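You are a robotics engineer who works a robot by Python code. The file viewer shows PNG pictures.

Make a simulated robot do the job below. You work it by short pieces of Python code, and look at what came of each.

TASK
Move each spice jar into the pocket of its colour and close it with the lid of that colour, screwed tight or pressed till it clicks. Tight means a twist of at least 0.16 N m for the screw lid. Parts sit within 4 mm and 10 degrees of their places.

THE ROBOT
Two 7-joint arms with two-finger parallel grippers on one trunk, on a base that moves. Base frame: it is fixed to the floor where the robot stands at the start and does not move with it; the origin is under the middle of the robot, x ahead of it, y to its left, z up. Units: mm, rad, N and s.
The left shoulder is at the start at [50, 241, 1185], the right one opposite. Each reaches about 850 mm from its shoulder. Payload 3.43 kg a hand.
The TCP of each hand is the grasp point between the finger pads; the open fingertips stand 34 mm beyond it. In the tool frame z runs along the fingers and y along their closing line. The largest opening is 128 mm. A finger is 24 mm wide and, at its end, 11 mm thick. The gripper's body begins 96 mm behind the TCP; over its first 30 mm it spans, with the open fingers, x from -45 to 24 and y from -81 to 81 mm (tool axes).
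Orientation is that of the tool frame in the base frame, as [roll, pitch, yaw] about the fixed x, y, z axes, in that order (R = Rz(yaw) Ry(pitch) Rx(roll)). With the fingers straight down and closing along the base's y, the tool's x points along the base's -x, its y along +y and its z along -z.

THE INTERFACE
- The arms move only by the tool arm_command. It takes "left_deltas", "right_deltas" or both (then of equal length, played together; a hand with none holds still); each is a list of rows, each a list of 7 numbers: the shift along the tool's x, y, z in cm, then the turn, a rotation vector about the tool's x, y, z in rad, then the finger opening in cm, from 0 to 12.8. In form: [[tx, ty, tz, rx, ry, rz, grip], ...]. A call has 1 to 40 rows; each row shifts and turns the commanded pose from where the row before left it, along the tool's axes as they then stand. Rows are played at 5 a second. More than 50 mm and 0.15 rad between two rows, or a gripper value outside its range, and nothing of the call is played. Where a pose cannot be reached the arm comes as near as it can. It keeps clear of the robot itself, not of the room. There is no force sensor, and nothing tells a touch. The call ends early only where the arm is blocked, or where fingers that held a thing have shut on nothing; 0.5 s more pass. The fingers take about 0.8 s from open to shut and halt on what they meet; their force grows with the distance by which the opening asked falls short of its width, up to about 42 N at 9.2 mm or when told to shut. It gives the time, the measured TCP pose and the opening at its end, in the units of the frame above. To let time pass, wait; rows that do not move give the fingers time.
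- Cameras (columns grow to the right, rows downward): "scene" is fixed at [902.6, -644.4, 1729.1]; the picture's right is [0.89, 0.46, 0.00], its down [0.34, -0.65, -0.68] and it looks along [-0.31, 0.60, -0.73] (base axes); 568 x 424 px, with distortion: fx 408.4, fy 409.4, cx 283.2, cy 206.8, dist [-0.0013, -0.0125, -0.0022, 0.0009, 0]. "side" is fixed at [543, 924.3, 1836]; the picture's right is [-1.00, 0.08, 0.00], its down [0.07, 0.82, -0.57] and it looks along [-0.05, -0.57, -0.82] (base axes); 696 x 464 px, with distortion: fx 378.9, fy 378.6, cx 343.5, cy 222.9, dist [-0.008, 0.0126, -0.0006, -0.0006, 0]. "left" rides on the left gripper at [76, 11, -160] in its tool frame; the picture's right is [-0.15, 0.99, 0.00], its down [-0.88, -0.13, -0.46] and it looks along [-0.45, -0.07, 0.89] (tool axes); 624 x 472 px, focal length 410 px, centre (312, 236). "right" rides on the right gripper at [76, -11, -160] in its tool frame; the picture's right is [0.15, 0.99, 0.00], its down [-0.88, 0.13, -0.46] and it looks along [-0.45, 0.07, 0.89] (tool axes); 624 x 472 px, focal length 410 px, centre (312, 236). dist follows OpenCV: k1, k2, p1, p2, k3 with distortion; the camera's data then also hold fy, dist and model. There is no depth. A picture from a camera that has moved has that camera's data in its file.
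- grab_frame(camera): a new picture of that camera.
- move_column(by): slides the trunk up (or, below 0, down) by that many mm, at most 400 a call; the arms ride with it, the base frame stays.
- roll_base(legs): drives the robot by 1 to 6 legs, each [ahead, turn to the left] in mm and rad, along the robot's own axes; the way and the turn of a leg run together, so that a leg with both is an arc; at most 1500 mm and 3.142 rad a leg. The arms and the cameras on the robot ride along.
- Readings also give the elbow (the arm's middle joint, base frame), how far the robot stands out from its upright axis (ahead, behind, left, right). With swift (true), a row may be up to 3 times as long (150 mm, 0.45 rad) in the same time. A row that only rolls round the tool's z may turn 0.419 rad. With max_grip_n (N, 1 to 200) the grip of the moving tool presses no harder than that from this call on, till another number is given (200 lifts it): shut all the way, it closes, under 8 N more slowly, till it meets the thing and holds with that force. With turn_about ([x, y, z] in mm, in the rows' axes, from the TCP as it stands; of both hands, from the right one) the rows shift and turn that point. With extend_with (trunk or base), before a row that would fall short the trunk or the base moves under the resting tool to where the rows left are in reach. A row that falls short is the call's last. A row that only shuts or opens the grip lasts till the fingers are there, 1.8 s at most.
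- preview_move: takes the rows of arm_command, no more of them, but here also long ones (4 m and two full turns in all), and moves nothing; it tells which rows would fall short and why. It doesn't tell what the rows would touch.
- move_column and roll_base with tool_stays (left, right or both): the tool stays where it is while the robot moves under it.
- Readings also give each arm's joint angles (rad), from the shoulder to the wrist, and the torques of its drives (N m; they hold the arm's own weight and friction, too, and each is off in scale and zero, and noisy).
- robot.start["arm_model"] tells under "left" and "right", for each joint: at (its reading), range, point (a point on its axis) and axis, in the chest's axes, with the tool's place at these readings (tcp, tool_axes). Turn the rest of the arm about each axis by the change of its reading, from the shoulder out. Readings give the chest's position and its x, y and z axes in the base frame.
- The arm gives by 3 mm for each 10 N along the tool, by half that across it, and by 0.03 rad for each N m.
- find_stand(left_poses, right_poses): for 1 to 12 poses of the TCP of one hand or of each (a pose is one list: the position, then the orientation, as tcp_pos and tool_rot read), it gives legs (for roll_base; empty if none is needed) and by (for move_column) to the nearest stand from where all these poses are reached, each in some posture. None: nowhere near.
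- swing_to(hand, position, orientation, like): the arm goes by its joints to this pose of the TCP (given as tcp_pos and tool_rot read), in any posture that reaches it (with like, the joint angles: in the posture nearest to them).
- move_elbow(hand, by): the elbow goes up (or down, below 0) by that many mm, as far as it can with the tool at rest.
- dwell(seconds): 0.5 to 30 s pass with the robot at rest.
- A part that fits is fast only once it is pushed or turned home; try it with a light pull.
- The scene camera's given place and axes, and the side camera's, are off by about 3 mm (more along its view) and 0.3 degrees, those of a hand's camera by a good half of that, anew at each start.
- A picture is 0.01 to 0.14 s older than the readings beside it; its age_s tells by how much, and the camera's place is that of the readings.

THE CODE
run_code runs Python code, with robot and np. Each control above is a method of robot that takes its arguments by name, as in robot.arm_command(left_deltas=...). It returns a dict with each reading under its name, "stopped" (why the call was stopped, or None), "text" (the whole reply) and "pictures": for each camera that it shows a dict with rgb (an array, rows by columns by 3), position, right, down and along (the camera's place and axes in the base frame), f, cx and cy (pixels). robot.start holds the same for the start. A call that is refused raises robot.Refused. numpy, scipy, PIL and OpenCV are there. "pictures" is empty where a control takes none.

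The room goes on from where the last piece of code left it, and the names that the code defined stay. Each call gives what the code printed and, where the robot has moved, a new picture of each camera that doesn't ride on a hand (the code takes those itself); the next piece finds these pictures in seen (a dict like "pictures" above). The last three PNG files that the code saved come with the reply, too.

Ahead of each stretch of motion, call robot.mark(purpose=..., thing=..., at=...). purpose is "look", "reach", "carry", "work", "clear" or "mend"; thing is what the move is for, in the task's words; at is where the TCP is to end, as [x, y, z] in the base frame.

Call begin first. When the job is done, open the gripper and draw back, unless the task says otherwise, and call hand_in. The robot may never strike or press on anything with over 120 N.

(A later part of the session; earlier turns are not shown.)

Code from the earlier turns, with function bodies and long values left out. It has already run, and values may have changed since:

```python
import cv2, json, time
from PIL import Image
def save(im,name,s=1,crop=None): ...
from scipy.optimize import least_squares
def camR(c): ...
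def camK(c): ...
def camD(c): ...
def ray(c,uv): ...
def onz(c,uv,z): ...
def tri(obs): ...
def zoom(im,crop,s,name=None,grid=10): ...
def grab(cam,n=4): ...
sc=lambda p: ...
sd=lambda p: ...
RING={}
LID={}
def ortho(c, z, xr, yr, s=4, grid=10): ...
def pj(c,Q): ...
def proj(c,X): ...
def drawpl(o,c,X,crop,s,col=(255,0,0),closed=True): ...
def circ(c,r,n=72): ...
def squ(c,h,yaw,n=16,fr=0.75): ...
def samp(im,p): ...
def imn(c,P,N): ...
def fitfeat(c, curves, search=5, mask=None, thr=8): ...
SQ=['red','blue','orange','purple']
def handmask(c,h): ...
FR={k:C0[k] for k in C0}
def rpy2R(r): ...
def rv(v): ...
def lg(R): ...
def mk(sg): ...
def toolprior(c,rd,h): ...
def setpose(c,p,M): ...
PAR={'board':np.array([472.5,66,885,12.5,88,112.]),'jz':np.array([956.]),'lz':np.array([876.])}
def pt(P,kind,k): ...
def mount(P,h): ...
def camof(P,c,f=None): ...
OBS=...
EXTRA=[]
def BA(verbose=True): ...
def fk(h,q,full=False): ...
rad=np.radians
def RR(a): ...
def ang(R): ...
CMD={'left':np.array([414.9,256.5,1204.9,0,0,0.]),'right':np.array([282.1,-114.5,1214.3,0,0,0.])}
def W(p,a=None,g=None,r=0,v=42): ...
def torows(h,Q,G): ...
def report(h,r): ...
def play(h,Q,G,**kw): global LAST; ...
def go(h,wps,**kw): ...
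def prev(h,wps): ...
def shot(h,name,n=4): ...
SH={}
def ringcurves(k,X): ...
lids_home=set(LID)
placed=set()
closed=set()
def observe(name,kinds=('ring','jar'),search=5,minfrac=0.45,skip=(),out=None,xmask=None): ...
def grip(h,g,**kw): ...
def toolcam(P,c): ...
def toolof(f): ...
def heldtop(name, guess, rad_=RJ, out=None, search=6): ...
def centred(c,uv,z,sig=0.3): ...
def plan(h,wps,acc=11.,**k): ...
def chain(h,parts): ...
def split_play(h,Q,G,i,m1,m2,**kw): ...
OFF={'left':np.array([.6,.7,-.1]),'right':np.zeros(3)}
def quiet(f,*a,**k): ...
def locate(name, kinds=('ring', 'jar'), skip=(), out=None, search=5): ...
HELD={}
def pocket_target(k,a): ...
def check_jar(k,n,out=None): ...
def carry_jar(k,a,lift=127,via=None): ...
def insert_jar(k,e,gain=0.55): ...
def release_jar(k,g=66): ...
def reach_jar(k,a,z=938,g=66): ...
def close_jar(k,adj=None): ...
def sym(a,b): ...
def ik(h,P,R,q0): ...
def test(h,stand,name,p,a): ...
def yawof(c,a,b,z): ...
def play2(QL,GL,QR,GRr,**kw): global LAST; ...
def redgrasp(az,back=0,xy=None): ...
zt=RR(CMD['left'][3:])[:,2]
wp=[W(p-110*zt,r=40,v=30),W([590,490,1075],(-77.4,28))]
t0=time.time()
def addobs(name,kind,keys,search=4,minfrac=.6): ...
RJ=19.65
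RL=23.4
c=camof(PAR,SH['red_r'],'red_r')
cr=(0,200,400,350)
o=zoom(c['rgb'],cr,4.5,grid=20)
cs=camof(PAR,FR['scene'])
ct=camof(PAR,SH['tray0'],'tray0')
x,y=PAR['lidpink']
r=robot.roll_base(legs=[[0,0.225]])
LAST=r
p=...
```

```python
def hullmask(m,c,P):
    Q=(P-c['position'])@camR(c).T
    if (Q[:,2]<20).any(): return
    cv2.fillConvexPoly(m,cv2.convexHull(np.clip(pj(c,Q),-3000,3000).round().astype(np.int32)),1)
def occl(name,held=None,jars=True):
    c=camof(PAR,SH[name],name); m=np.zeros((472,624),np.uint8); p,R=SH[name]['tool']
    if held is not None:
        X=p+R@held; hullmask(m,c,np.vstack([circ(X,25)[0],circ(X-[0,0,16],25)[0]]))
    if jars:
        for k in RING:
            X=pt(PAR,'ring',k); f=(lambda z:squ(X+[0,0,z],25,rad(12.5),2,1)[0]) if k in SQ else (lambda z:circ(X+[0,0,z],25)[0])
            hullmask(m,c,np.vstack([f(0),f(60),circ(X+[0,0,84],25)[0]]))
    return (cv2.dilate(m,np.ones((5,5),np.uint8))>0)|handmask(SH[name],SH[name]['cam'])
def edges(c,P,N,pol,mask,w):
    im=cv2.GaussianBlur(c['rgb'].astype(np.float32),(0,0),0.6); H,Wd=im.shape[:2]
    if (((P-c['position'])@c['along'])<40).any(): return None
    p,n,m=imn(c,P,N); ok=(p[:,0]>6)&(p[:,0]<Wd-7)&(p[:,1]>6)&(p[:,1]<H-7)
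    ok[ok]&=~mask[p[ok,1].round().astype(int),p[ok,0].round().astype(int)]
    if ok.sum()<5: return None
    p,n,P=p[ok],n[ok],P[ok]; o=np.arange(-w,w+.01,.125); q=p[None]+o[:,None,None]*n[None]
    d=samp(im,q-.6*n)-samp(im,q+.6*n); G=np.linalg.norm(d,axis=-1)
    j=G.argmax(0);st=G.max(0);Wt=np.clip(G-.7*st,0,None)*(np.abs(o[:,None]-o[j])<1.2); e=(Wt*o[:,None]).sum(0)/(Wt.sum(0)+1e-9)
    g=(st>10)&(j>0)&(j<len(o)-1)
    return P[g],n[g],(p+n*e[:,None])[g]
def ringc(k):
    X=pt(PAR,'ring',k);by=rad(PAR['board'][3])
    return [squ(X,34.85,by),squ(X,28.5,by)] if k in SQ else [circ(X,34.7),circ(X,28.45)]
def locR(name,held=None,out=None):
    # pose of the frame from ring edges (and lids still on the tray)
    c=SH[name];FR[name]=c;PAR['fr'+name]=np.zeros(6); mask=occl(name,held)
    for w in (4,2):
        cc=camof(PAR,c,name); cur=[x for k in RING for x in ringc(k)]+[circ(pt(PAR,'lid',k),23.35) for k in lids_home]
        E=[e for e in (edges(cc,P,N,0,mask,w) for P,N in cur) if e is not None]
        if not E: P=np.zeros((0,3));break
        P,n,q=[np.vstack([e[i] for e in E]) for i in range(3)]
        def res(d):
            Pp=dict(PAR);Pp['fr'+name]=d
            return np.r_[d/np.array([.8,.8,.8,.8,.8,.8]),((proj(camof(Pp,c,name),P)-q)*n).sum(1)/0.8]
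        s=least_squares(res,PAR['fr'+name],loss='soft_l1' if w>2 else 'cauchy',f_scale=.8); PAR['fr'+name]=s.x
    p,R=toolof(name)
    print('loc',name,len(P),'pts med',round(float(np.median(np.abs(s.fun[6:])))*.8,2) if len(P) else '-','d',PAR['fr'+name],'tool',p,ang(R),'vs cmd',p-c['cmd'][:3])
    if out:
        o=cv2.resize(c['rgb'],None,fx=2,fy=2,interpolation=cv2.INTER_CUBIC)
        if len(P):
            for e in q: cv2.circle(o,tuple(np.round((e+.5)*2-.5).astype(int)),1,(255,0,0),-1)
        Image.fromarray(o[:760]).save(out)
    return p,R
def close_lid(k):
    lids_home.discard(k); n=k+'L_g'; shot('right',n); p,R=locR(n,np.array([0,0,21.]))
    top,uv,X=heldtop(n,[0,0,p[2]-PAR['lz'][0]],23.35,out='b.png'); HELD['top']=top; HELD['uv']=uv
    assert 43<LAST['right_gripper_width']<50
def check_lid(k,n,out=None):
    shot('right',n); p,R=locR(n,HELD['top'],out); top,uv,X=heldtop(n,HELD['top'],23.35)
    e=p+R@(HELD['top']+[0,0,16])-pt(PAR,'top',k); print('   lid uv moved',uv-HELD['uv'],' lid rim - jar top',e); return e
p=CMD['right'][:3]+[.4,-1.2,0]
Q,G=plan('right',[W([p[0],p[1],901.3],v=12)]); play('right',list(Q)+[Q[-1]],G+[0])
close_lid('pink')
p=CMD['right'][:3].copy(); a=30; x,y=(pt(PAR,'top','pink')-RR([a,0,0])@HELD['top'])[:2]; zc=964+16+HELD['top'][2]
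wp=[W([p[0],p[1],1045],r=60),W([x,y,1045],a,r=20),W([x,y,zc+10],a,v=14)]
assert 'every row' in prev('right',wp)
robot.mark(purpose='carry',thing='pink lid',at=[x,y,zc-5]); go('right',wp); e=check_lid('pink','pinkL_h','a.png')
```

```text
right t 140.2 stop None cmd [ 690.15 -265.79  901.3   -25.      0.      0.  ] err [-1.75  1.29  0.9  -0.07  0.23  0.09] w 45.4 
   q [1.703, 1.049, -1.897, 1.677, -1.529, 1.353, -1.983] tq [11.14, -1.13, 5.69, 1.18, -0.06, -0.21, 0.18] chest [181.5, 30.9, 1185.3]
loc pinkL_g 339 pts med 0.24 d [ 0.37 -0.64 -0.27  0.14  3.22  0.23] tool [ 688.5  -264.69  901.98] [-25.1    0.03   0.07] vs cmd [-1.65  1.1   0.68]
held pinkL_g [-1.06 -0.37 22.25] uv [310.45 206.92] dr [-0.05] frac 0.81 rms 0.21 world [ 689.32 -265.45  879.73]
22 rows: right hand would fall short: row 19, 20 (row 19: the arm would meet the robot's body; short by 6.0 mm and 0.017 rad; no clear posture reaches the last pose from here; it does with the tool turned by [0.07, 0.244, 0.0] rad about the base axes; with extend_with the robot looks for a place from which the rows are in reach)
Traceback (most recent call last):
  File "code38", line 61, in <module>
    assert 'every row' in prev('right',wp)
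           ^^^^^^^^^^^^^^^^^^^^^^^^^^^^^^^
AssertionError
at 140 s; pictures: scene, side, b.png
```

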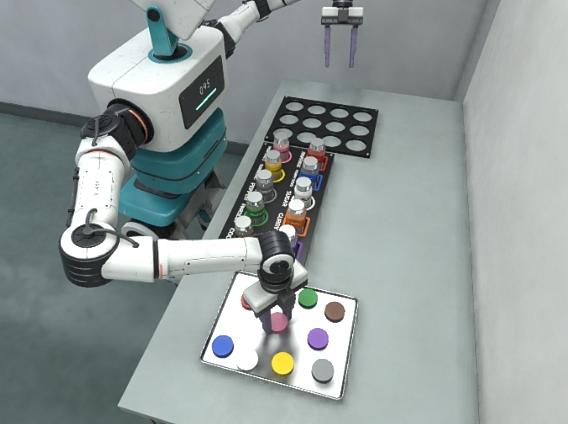

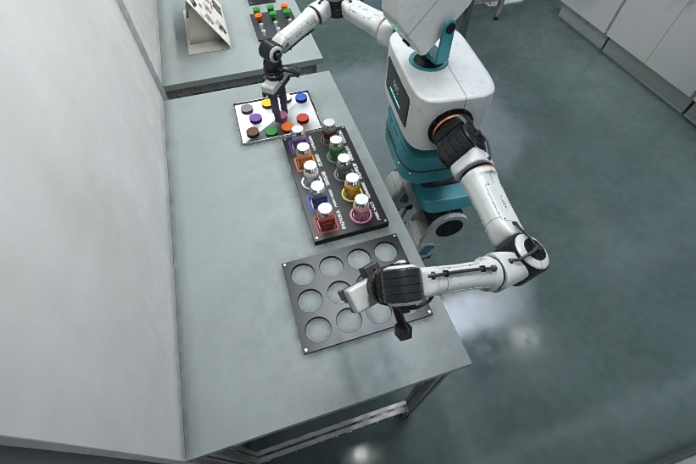

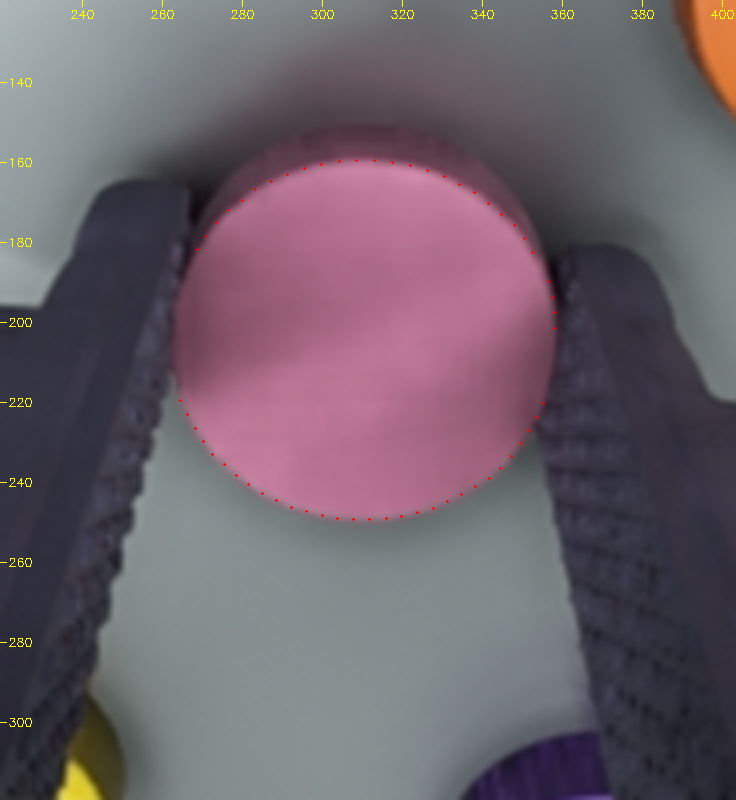

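```python
centred(SH['pinkL_g'],HELD['uv'],22.25,0.25)
p=CMD['right'][:3].copy()
for k in ['pink','yellow','grey','green','brown','red']:
    x,y=PAR['top'+k]
    for a in (-60,-25,10,45,75):
        wp=[W([p[0],p[1],1040],r=60),W([x+50,y-20,1040],a,r=30),W([x,y,1040],a,r=20),W([x,y,980],a,v=20)]
        print(k,a,quiet(prev,'right',wp)[:150])
```

```text
pink -60 right hand would fall short: row 19, 20 (row 19: the arm would meet the robot's body; short by 18.0 mm and 0.0 rad; no clear posture reaches the last 
pink -25 right hand would fall short: row 19, 20 (row 19: the arm would meet the robot's body; short by 18.0 mm and 0.0 rad; no clear posture reaches the last 
pink 10 right hand would fall short: row 19, 20 (row 19: the arm would meet the robot's body; short by 13.0 mm and 0.0 rad; no clear posture reaches the last 
pink 45 right hand would fall short: row 19, 20 (row 19: the arm would meet the robot's body; short by 11.0 mm and 0.0 rad; no clear posture reaches the last 
pink 75 right hand would fall short: row 19, 20 (row 19: the arm would meet the robot's body; short by 8.0 mm and 0.0 rad; no clear posture reaches the last p
yellow -60 every row is in reach
yellow -25 every row is in reach
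yellow 10 every row is in reach
yellow 45 every row is in reach
yellow 75 every row is in reach
grey -60 every row is in reach
grey -25 every row is in reach
grey 10 every row is in reach
grey 45 every row is in reach
grey 75 every row is in reach
green -60 every row is in reach
green -25 every row is in reach
green 10 every row is in reach
green 45 every row is in reach
green 75 every row is in reach
brown -60 every row is in reach
brown -25 every row is in reach
brown 10 every row is in reach
brown 45 every row is in reach
brown 75 every row is in reach
red -60 right hand would fall short: row 17, 18 (row 17: the arm would meet the robot's body; short by 16.0 mm and 0.017 rad; no clear posture reaches the las
red -25 right hand would fall short: row 17, 18 (row 17: the arm would meet the robot's body; short by 13.0 mm and 0.0 rad; no clear posture reaches the last 
red 10 right hand would fall short: row 17, 18 (row 17: the arm would meet the robot's body; short by 12.0 mm and 0.017 rad; no clear posture reaches the las
red 45 right hand would fall short: row 17, 18, 19 (row 17: the arm would meet the robot's body; short by 12.0 mm and 0.017 rad; no clear posture reaches the
red 75 right hand would fall short: row 18, 19, 20 (row 18: the arm would meet the robot's body; short by 14.0 mm and 0.035 rad; no clear posture reaches the
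at 140 s; pictures: scene, side
```

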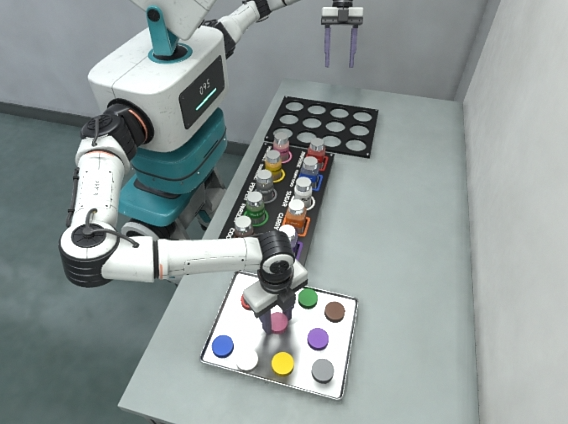

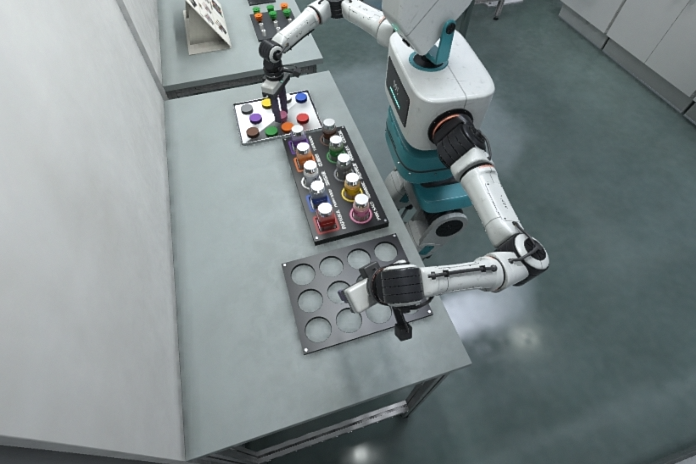

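```python
robot.mark(purpose='carry',thing='pink lid',at=[*PAR['toppink'],990])
go('right',[W([p[0],p[1],1010],r=60),W([p[0]-30,p[1]+60,1045],-20)])
def turn(a,n):
    global LAST
    r=robot.roll_base(legs=[[0,a]]); LAST=r; print(r['stopped'],r['robot x, y, heading'])
    for h in('left','right'):
        shot(h,n+h); p,R=SH[n+h]['tool']; CMD[h]=np.r_[p,ang(R)]; print(CMD[h])
turn(0.21,'turn2')
a=30; x,y=(pt(PAR,'top','pink')-RR([a,0,0])@HELD['top'])[:2]; zc=964+16+HELD['top'][2]
wp=[W([x,y,1045],a,r=25),W([x,y,zc+10],a,v=14)]
assert 'every row' in prev('right',wp+[W([x,y,970],a)])
go('right',wp); e=check_lid('pink','pinkL_h','a.png')
shot('left','tmp'); zoom(SH['tmp']['rgb'],(0,0,624,380),2,'b.png',20)
```

```text
right t 142.2 stop None cmd [ 660.15 -205.79 1045.    -20.      0.      0.  ] err [ 0.75 -1.01  0.9  -0.03 -0.06 -0.09] w 45.4 
   q [1.963, 0.97, -1.78, 1.778, -1.33, 1.644, -1.894] tq [10.51, -2.56, 5.46, 0.08, 0.0, -0.28, 0.14] chest [181.9, 30.4, 1186.4]
None [182.0, 33.0, 0.314]
[ 359.18  619.68 1075.27  -52.09   28.03   -0.08]
[ 699.46 -100.14 1045.27   -7.93    0.17    0.03]
18 rows: every row is in reach
right t 147.5 stop None cmd [ 434.78  237.35 1012.25   30.      0.      0.  ] err [-1.38 -1.65  1.65  0.11 -0.    0.32] w 45.4 
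   q [1.897, -0.127, -1.641, 1.656, -1.253, 1.431, -1.597] tq [10.4, 2.0, 5.55, -0.71, 0.01, -0.2, 0.19] chest [182.0, 30.4, 1186.4]
loc pinkL_h 354 pts med 0.11 d [ 0.1   0.47  0.62  0.19  0.19 -1.82] tool [ 433.35  236.57 1013.91] [30.14 -0.08  0.28] vs cmd [-1.43 -0.78  1.66]
held pinkL_h [-1.06 -0.4  22.25] uv [310.39 206.92] dr [-0.02] frac 0.79 rms 0.28 world [434.38 236.83 991.66]
   lid uv moved [-0.07 -0.  ]  lid rim - jar top [-1.57 -0.64 11.63]
at 147 s; pictures: scene, side, a.png, b.png
```

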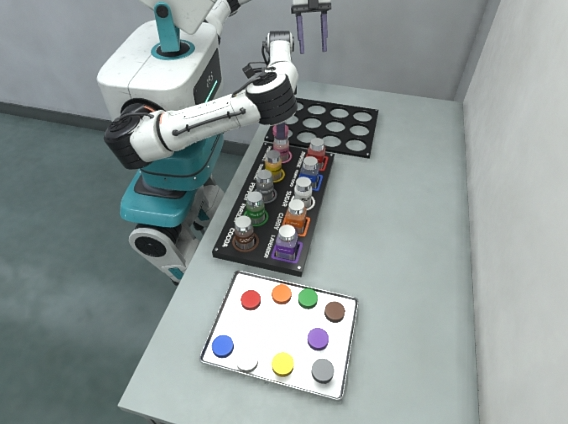

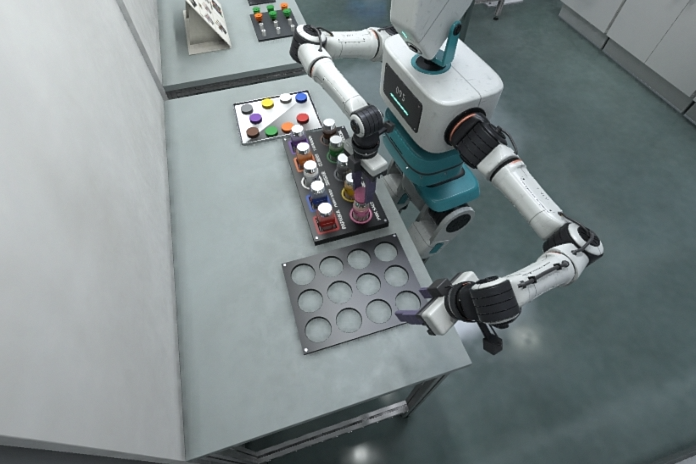

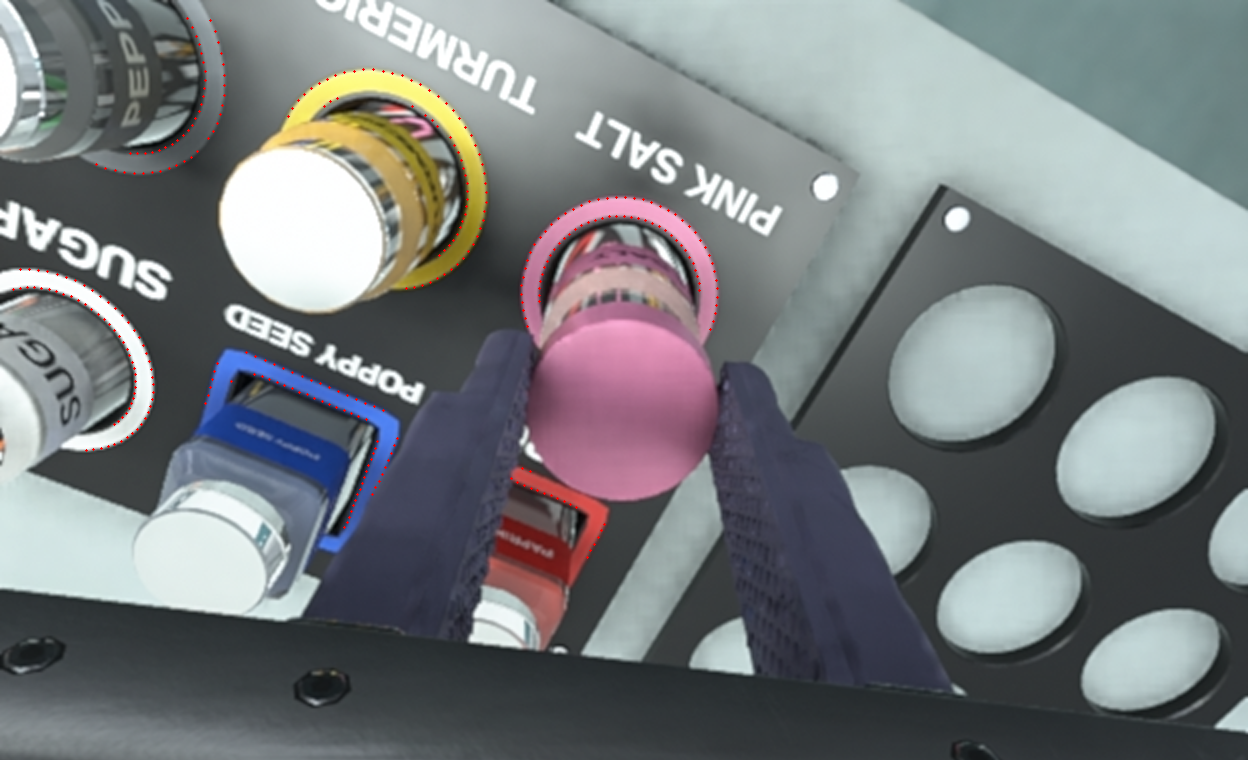

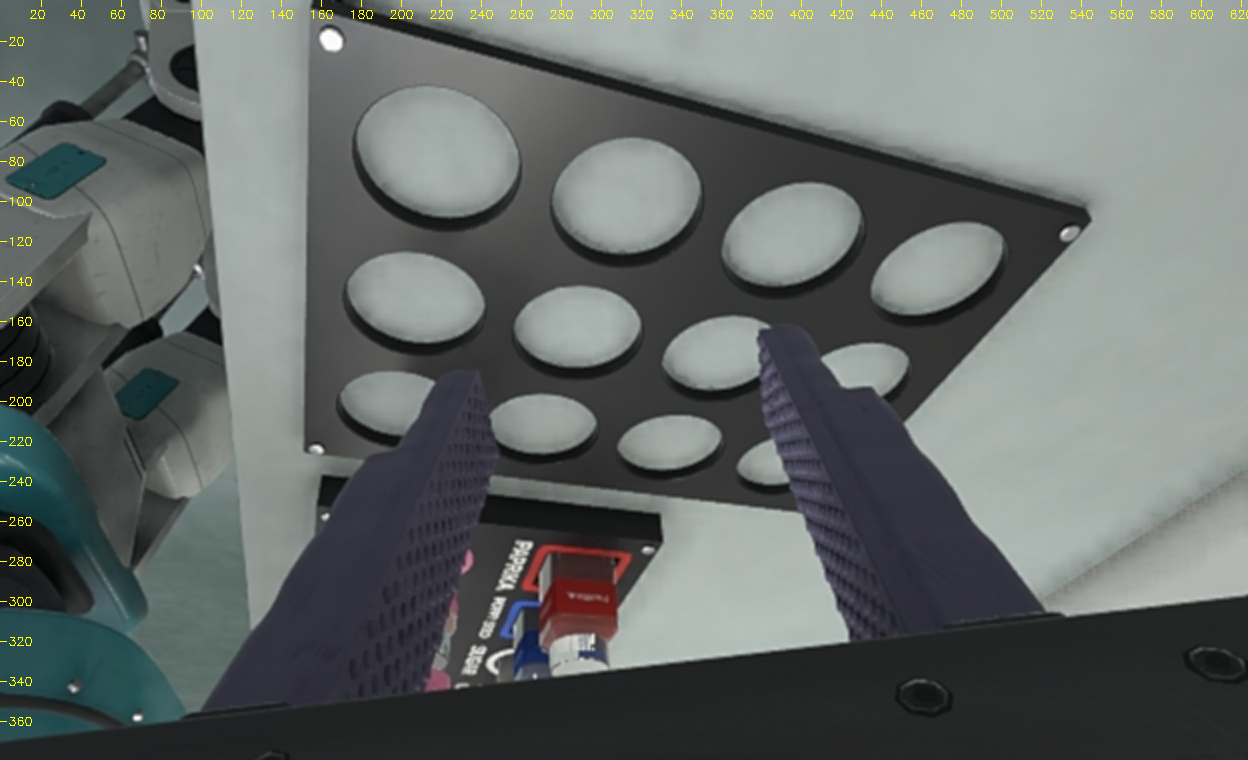

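```python
def tops(name,keys):
    cc=camof(PAR,SH[name],name); mask=handmask(SH[name],SH[name]['cam']); out={}
    for k in keys:
        X=pt(PAR,'top',k)
        if (X-cc['position'])@cc['along']<50: continue
        r=fitfeat(cc,[circ(X,RJ)+(0,)],3,mask)
        if r and r['frac']>.6 and abs(r['dr'][0])<.5: out[k]=(onz(cc,proj(cc,X)[0]+r['s'],X[2])[0]-X)[:2]; print('   top',k,out[k],r['dr'],round(r['frac'],2))
    return out
tops('pinkL_h',RING)
p=CMD['right'][:3]-0.75*np.r_[e[:2],0]
go('right',[W([p[0],p[1],zc+5],v=5),W([p[0],p[1],zc-8],v=4)]); e=check_lid('pink','pinkL_1','a.png')
```

```text
top yellow [ 0.09 -0.17] [0.22] 0.93
   top blue [-0.51  0.05] [-0.29] 0.61
right t 149.0 stop None cmd [435.95 237.83 994.25  30.     0.     0.  ] err [-0.65 -0.83  1.05  0.11 -0.11  0.32] w 45.4 
   q [1.868, -0.134, -1.674, 1.658, -1.285, 1.403, -1.595] tq [10.87, 2.36, 5.42, -0.13, -0.19, -0.31, 0.22] chest [182.0, 30.4, 1186.4]
loc pinkL_1 345 pts med 0.11 d [-0.11  0.58  0.88  0.87  2.19 -1.06] tool [435.4  237.72 995.8 ] [30.15 -0.22  0.28] vs cmd [-0.56 -0.11  1.54]
held pinkL_1 [-1.03 -0.33 22.25] uv [310.53 206.88] dr [-0.05] frac 0.76 rms 0.32 world [436.32 238.   973.54]
   lid uv moved [ 0.08 -0.05]  lid rim - jar top [ 0.39  0.46 -6.49]
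at 149 s; pictures: scene, side, a.png
```

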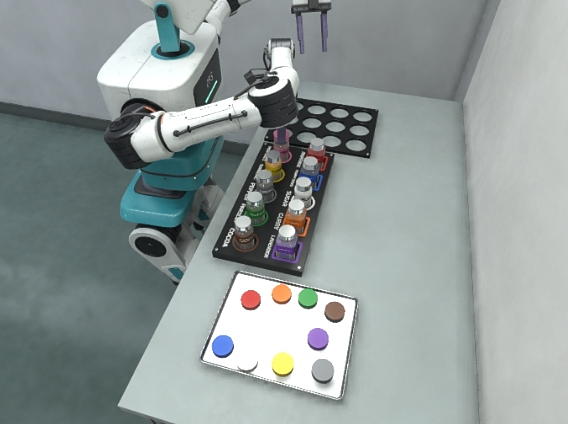

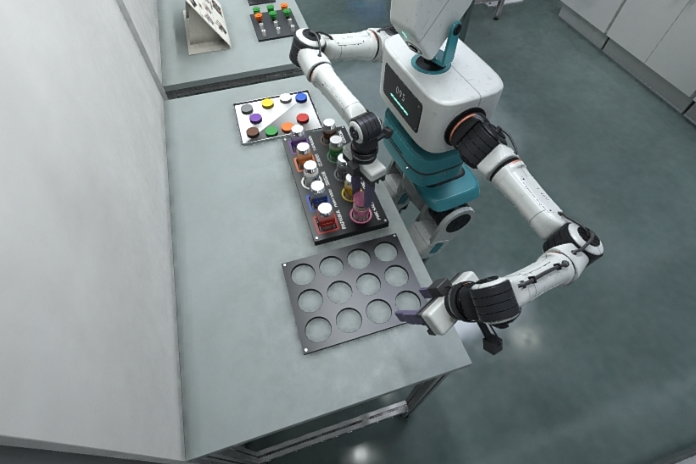

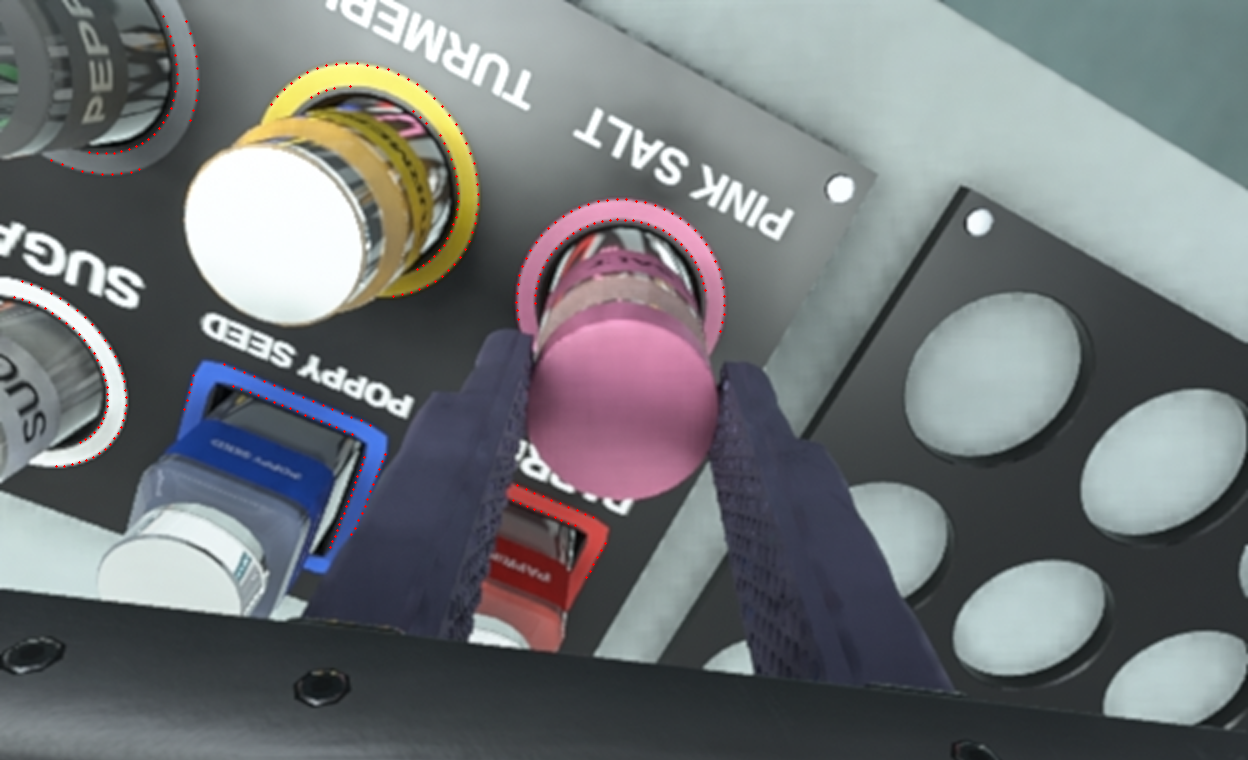

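```python
def force(base,r=None,h='right'):
    r=r or LAST; P,T,pts,ax=fk(h,r[h+'_joint angles'],True); P=P+30*T[:,2]
    J=np.array([np.cross(a,(P-p)/1000) for a,p in zip(ax,pts)]); d=np.array(r[h+'_joint torques'])-base[h+'_joint torques']
    w=np.array([.4,.4,.7,.7,2,2,0]); F=np.linalg.lstsq(J*w[:,None],d*w,rcond=None)[0]; print('   force on thing (chest axes)',F); return F
base=LAST
for d in (18,24):
    go('right',[W([p[0],p[1],zc-d],v=4)]); force(base); e=check_lid('pink','pinkL_%d'%d,'a.png')
```

```text
right t 150.1 stop None cmd [435.95 237.83 984.25  30.     0.     0.  ] err [-0.95 -0.03  3.25  0.11 -0.11 -0.03] w 45.4 
   q [1.857, -0.141, -1.686, 1.655, -1.293, 1.398, -1.595] tq [8.74, 2.09, 1.95, -0.37, -1.21, -0.77, 0.19] chest [181.1, 29.3, 1186.7]
   force on thing (chest axes) [  3.45   2.33 -12.05]
loc pinkL_18 346 pts med 0.12 d [-0.08 -0.15  2.05  0.39  3.84 -0.08] tool [435.1  237.75 989.46] [30.15 -0.36  0.03] vs cmd [-0.85 -0.08  5.2 ]
held pinkL_18 [-1.07 -0.39 22.25] uv [310.4  206.94] dr [-0.02] frac 0.68 rms 0.27 world [436.1  237.89 967.2 ]
   lid uv moved [-0.06  0.02]  lid rim - jar top [  0.11   0.3  -12.83]
right t 150.7 stop None cmd [435.95 237.83 978.25  30.     0.     0.  ] err [-1.05 -0.43  9.05 -0.    0.11 -0.03] w 45.4 
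   q [1.855, -0.14, -1.686, 1.658, -1.299, 1.395, -1.593] tq [4.54, 0.28, -1.87, 0.74, -1.23, -1.25, 0.25] chest [181.6, 29.7, 1187.0]
   force on thing (chest axes) [  3.13   4.22 -26.8 ]
loc pinkL_24 338 pts med 0.12 d [-0.4   0.83  1.57  0.02  4.   -1.64] tool [434.92 237.51 989.12] [30.14 -0.15  0.07] vs cmd [-1.03 -0.33 10.87]
held pinkL_24 [-1.09 -0.41 22.25] uv [310.35 206.98] dr [0.] frac 0.69 rms 0.27 world [436.02 237.69 966.87]
   lid uv moved [-0.1   0.06]  lid rim - jar top [  0.04   0.15 -13.16]
at 151 s; pictures: scene, side, a.png
```

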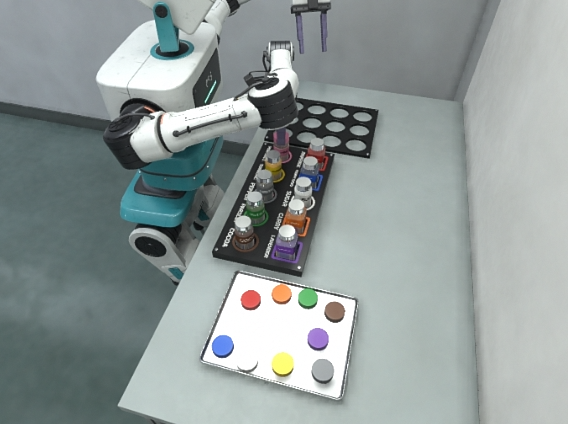

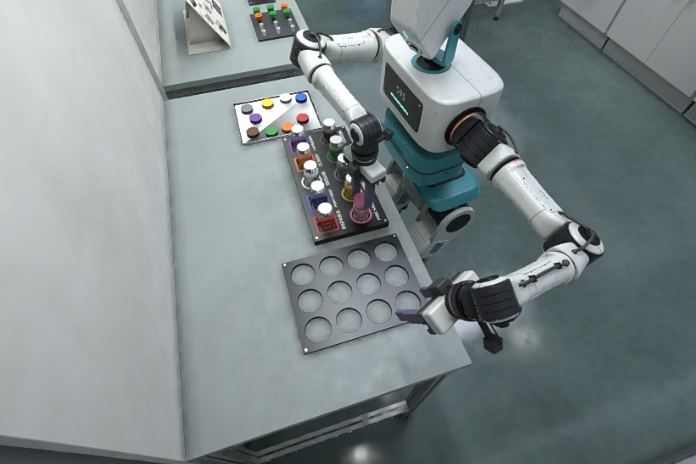

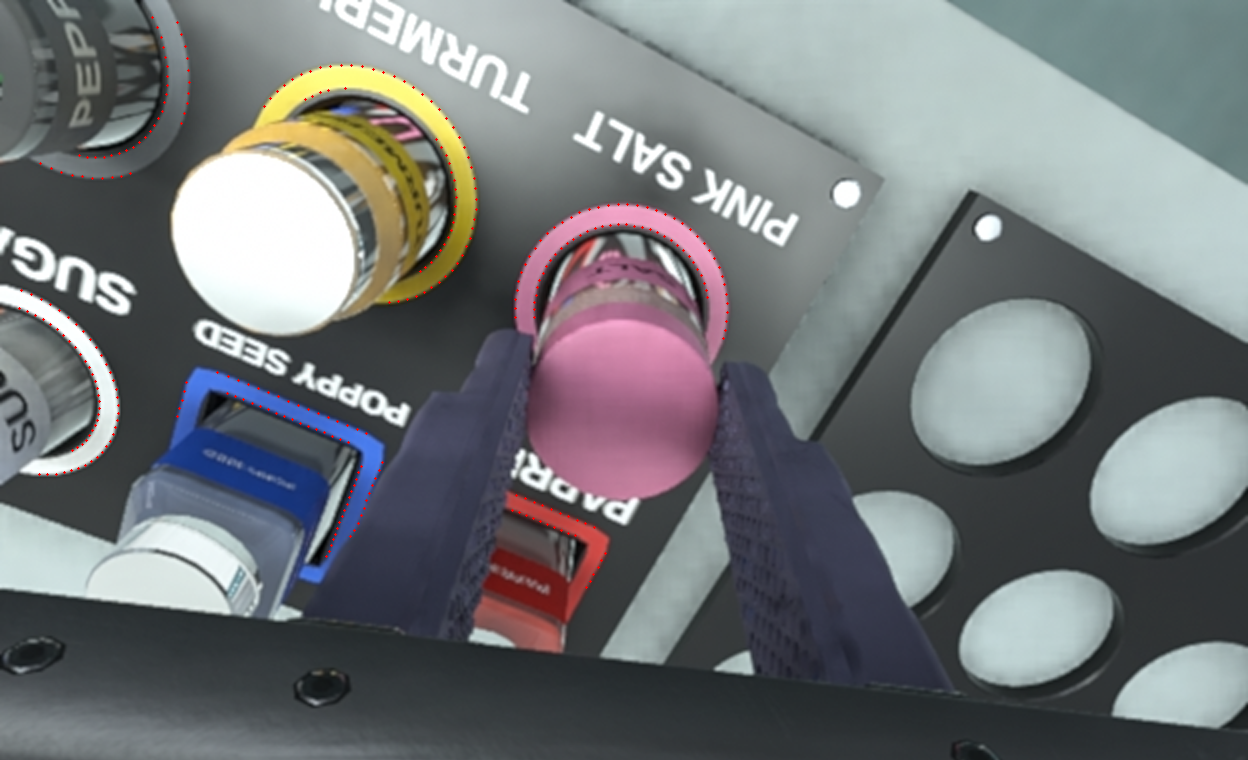

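```python
go('right',[W([p[0],p[1],zc-28],v=4)]); force(base); e=check_lid('pink','pinkL_28')
robot.mark(purpose='work',thing='pink lid',at=[p[0],p[1],zc-8])
go('right',[W([p[0],p[1],zc-8],v=8)]); force(base); e=check_lid('pink','pinkL_pull')
cr=(245,90,375,200)
Image.fromarray(np.hstack([zoom(SH[n]['rgb'],cr,4.5,grid=20) for n in('pinkL_1','pinkL_28','pinkL_pull')])).save('a.png')
```

```text
right t 151.3 stop None cmd [435.95 237.83 974.25  30.     0.     0.  ] err [-1.15 -0.33 12.95 -0.    0.23  0.09] w 45.4 
   q [1.855, -0.14, -1.688, 1.658, -1.3, 1.395, -1.592] tq [2.55, -1.36, -4.34, 1.12, -1.37, -1.41, 0.24] chest [181.2, 29.3, 1187.0]
   force on thing (chest axes) [  3.52   4.97 -35.53]
loc pinkL_28 347 pts med 0.12 d [-0.1   0.13  2.35  0.03  3.71 -1.11] tool [434.86 237.52 989.08] [30.11 -0.03  0.1 ] vs cmd [-1.09 -0.31 14.83]
held pinkL_28 [-1.12 -0.43 22.25] uv [310.3  207.02] dr [0.01] frac 0.71 rms 0.3 world [436.01 237.74 966.82]
   lid uv moved [-0.15  0.1 ]  lid rim - jar top [  0.03   0.23 -13.2 ]
right t 152.3 stop None cmd [435.95 237.83 994.25  30.     0.     0.  ] err [ 0.25 -0.13 -1.15  0.17 -0.    0.03] w 45.2 
   q [1.864, -0.136, -1.674, 1.653, -1.288, 1.408, -1.599] tq [11.43, 3.39, 6.26, -1.34, -0.58, -0.17, 0.13] chest [181.4, 30.0, 1185.6]
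   force on thing (chest axes) [ 1.7  -0.14  3.4 ]
loc pinkL_pull 339 pts med 0.11 d [-0.98  0.62  1.24  0.06  2.92 -0.78] tool [435.94 238.01 994.55] [30.17 -0.3  -0.  ] vs cmd [-0.01  0.18  0.3 ]
held pinkL_pull [-1.   -0.31 22.25] uv [310.59 206.83] dr [-0.14] frac 0.79 rms 0.33 world [436.86 238.19 972.29]
   lid uv moved [ 0.14 -0.09]  lid rim - jar top [ 0.99  0.56 -7.73]
at 152 s; pictures: scene, side, a.png
```

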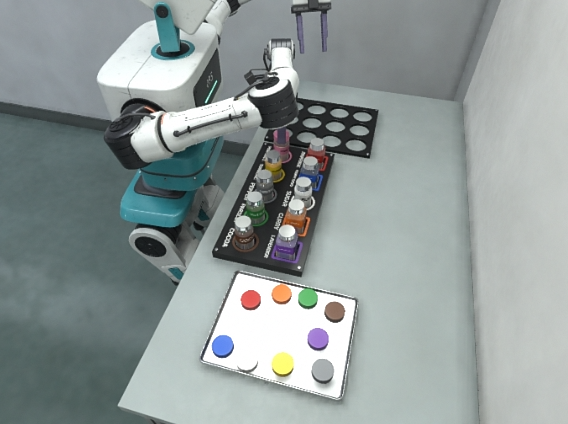

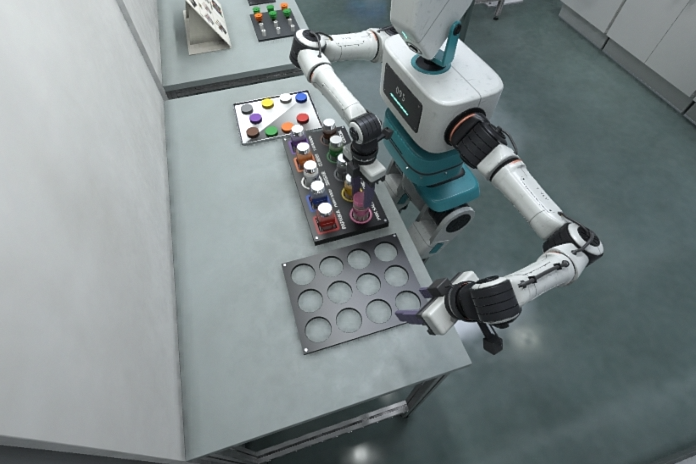

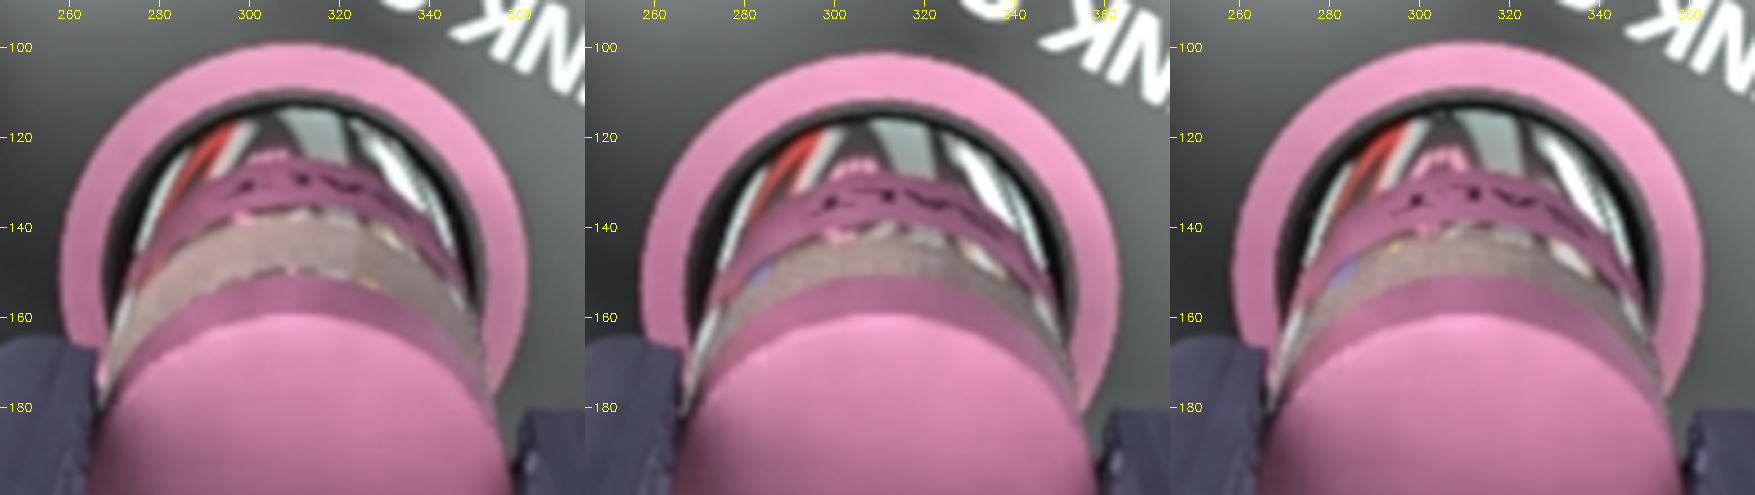

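```python
def setdown_release(k,z):
    p=CMD['right'][:3].copy(); go('right',[W([p[0],p[1],z],v=5)])
    robot.mark(purpose='clear',thing=k+' lid',at=[p[0],p[1],1035]); grip('right',60); closed.add(k)
setdown_release('pink',zc-15.3)
def pseudo(name,held):
    c=SH[name]; mask=occl(name,held); cc=camof(PAR,c,name)
    E={k:[e for e in (edges(cc,P,N,0,mask,2) for P,N in ringc(k)) if e is not None] for k in RING}
    A=[e for v in E.values() for e in v]; P,n,q=[np.vstack([e[i] for e in A]) for i in range(3)]
    def res(d):
        Pp=dict(PAR);Pp['fr'+name]=d; return np.r_[d/10,((proj(camof(Pp,c,name),P)-q)*n).sum(1)/0.4]
    s=least_squares(res,PAR['fr'+name],loss='cauchy'); Pp=dict(PAR);Pp['fr'+name]=s.x; print(name,s.x); cc=camof(Pp,c,name)
    for k,v in E.items():
        if sum(len(e[0]) for e in v)>25: OBS.append(dict(f=name,kind='ring',k=k,uv=proj(cc,pt(PAR,'ring',k))[0],sig=.35))
for n in('pinkL_h','pinkL_1','pinkL_pull'): pseudo(n,HELD['top']); addobs(n,'top',['yellow','blue'])
def prune():
    for f in list(FR):
        if not any(o['f']==f for o in OBS): FR.pop(f); PAR.pop('fr'+f,None)
prune(); quiet(BA); print({k:PAR[k] for k in('board','camright','camleft','lz','tz','jz')})
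def reach_lid(k,a,g=60,z=912,via=None):
    p=CMD['right'][:3].copy(); x,y=PAR['lid'+k]-OFF['right'][:2]
    wp=[W([p[0],p[1],1040],r=22,v=30)]+(via or [])+[W([x,y,1040],a,g,r=50),W([x,y,z],a,v=24)]
    assert 'every row' in prev('right',wp)
    robot.mark(purpose='reach',thing=k+' lid',at=[x,y,901]); go('right',wp)
    n=k+'L_a'; shot('right',n); p,R=locR(n,None,'a.png'); t,uv,X=heldtop(n,R.T@(pt(PAR,'lid',k)-p),23.35); e=p-X; print('   tcp - lid',e); return e
e=reach_lid('red',20)
```

```text
right t 152.9 stop None cmd [435.95 237.83 986.95  30.     0.     0.  ] err [-0.85 -1.43  0.05  0.06  0.06 -0.09] w 45.2 
   q [1.857, -0.138, -1.682, 1.66, -1.299, 1.4, -1.59] tq [10.47, 2.09, 4.61, -0.14, -0.45, -0.44, 0.23] chest [181.5, 30.1, 1185.8]
right t 154.1 stop None cmd [435.95 237.83 986.95  30.     0.     0.  ] err [ 0.45 -1.13 -0.35  0.11  0.17  0.09] w 60.4 
   q [1.855, -0.138, -1.686, 1.663, -1.302, 1.396, -1.588] tq [10.44, 1.83, 5.6, -0.14, -0.05, -0.22, 0.18] chest [181.5, 30.1, 1185.8]
pinkL_h [ 0.31  0.8   0.55  1.45  2.67 -1.59]
pinkL_h top yellow [-0.4  -0.07] [0.22] 0.93
pinkL_h top blue [ 0.44 -0.52] [-0.29] 0.61
pinkL_1 [-0.01  0.83  0.75  2.29  3.85 -0.84]
pinkL_1 top yellow [-0.51  0.24] [0.18] 0.94
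pinkL_pull [-0.91  0.7   1.23  0.31  3.86 -0.8 ]
pinkL_pull top yellow [-0.21  0.42] [0.19] 0.94
{'board': array([473.34,  64.81, 885.95,  12.51,  87.98, 111.99]), 'camright': array([-0.61,  1.07,  0.01, -2.12,  2.09, -1.64]), 'camleft': array([-0.96, -0.14,  0.04, -1.5 , -2.01, -0.73]), 'lz': array([879.72]), 'tz': array([963.84]), 'jz': array([958.94])}
22 rows: every row is in reach
right t 159.0 stop None cmd [ 606.84 -243.35  912.     20.      0.      0.  ] err [ 0.66 -1.35  1.9   0.26 -0.06 -0.03] w 60.4 
   q [1.623, 1.588, -1.761, 2.203, -1.653, 1.461, -2.557] tq [4.73, -0.31, 4.73, 1.74, -0.09, -0.29, 0.14] chest [181.7, 29.8, 1186.8]
loc redL_a 338 pts med 0.26 d [-0.13  0.9   0.28 -0.17 -0.13 -0.09] tool [ 607.4  -243.82  913.82] [20.25 -0.07 -0.05] vs cmd [ 0.56 -0.47  1.82]
held redL_a [ 0.31  0.8  34.1 ] uv [312.52 194.94] dr [-0.19] frac 0.94 rms 0.17 world [ 606.81 -243.22  879.72]
   tcp - lid [ 0.59 -0.6  34.1 ]
at 159 s; pictures: scene, side, a.png
```

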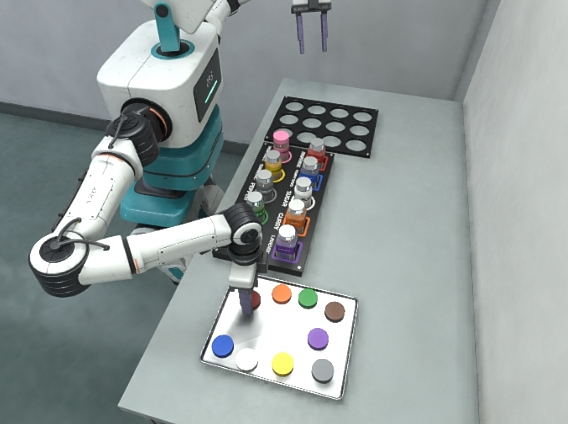

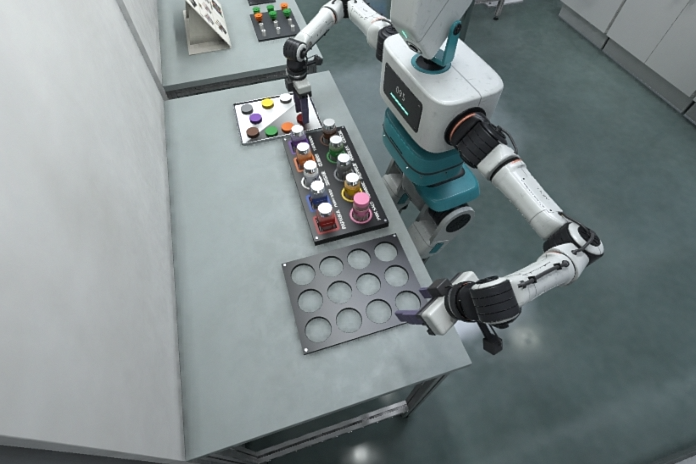

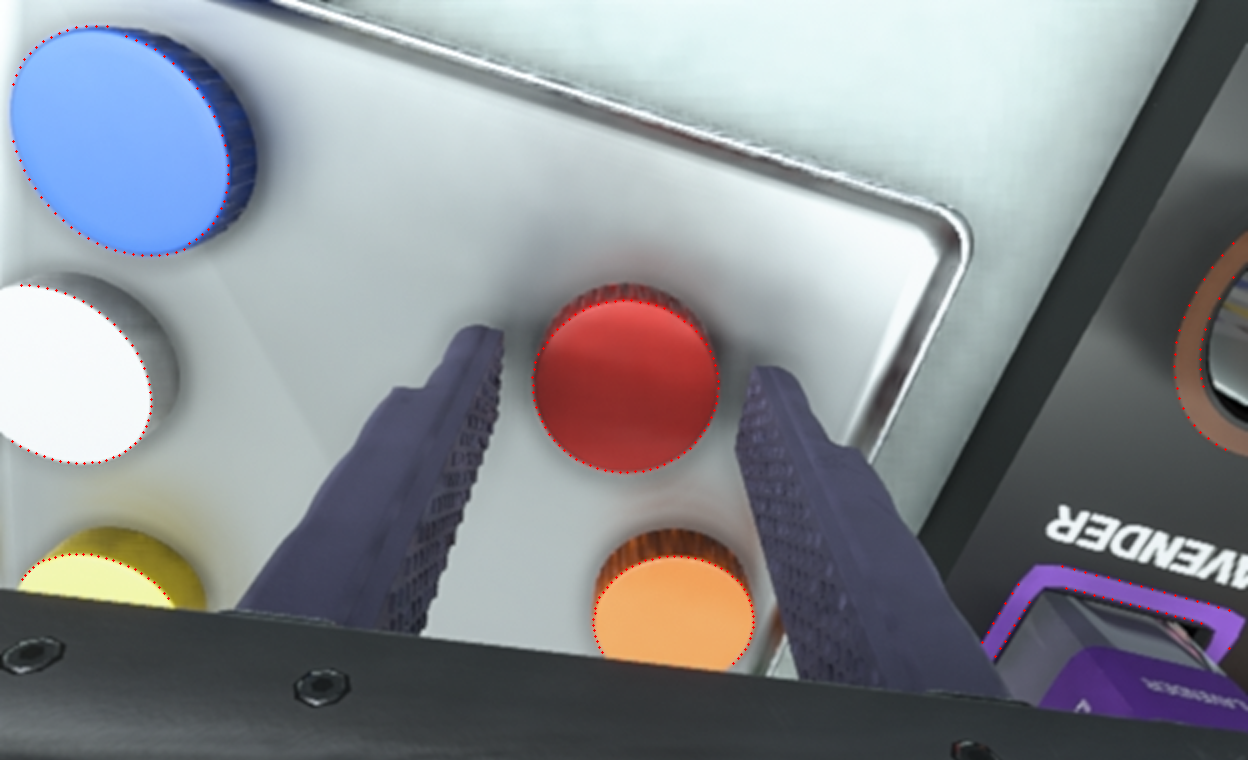

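```python
def grab_lid(k,e,f,z=901.7):
    assert np.hypot(*e[:2])<4
    p=CMD['right'][:3]-0.8*np.r_[e[:2],0]; p[2]-=0.7*(e[2]+PAR['lz'][0]-z)+0.3*(p[2]-z)
    Q,G=plan('right',[W(p,v=8)]); play('right',list(Q)+[Q[-1]],G+[0],max_grip_n=f); close_lid(k)
def lidxy(k,a): return (pt(PAR,'top',k)-RR([a,0,0])@HELD['top']-OFF['right'])[:2]
def carry_lid(k,a,extra=[]):
    global zc
    p=CMD['right'][:3].copy(); x,y=lidxy(k,a); zc=PAR['tz'][0]+16+HELD['top'][2]
    wp=[W([p[0],p[1],1045],r=45),W([x,y,1045],a,r=22),W([x,y,zc+8],a,v=12)]
    assert 'every row' in prev('right',wp+[W([x,y,zc-25],a)])
    robot.mark(purpose='carry',thing=k+' lid',at=[x,y,zc-8]); go('right',wp); e=check_lid(k,k+'L_h','a.png'); tops(k+'L_h',set(RING)-closed-{k}); return e
grab_lid('red',e,12)
st=(181.7,30,18)
test('right',st,'red',[544,261,1000],70)
e=carry_lid('red',75)
```

```text
right t 161.3 stop None cmd [ 606.36 -242.87  900.43   20.      0.      0.  ] err [ 0.54 -1.43  1.57  0.26 -0.17 -0.03] w 46.3 
   q [1.595, 1.58, -1.778, 2.201, -1.679, 1.424, -2.548] tq [5.06, -0.48, 4.89, 2.02, -0.06, -0.19, 0.18] chest [181.7, 29.8, 1186.8]
loc redL_g 190 pts med 0.23 d [-0.5   0.41 -0.02  0.54 -0.43  0.64] tool [ 606.14 -243.06  901.22] [20.19 -0.14 -0.04] vs cmd [-0.23 -0.19  0.79]
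held redL_g [-0.68  0.08 21.49] uv [310.74 206.27] dr [-0.16] frac 0.86 rms 0.23 world [ 606.7  -242.79  879.72]
red [544, 261, 1000] 70 d 508 q [ 1.72 -0.11 -1.58  1.31 -1.42  1.58 -2.63] err 0.0
23 rows: every row is in reach
right t 166.0 stop None cmd [ 544.28  260.47 1009.33   75.      0.      0.  ] err [-0.58  0.43 -2.43 -0.02  0.17 -0.09] w 46.5 
   q [1.723, -0.105, -1.571, 1.316, -1.422, 1.592, -2.71] tq [12.63, 1.37, 5.3, 0.91, -0.15, -0.29, 0.24] chest [181.7, 29.8, 1186.6]
loc redL_h 159 pts med 0.16 d [ 0.33 -0.01  0.12 -0.02  0.01  0.07] tool [ 544.42  261.31 1006.88] [74.98  0.1  -0.09] vs cmd [ 0.14  0.85 -2.45]
held redL_h [-0.85 -0.1  21.49] uv [310.32 206.54] dr [-0.12] frac 0.81 rms 0.36 world [544.78 262.13 985.39]
   lid uv moved [-0.42  0.27]  lid rim - jar top [0.21 0.9  5.55]
at 166 s; pictures: scene, side, b.png, a.png
```

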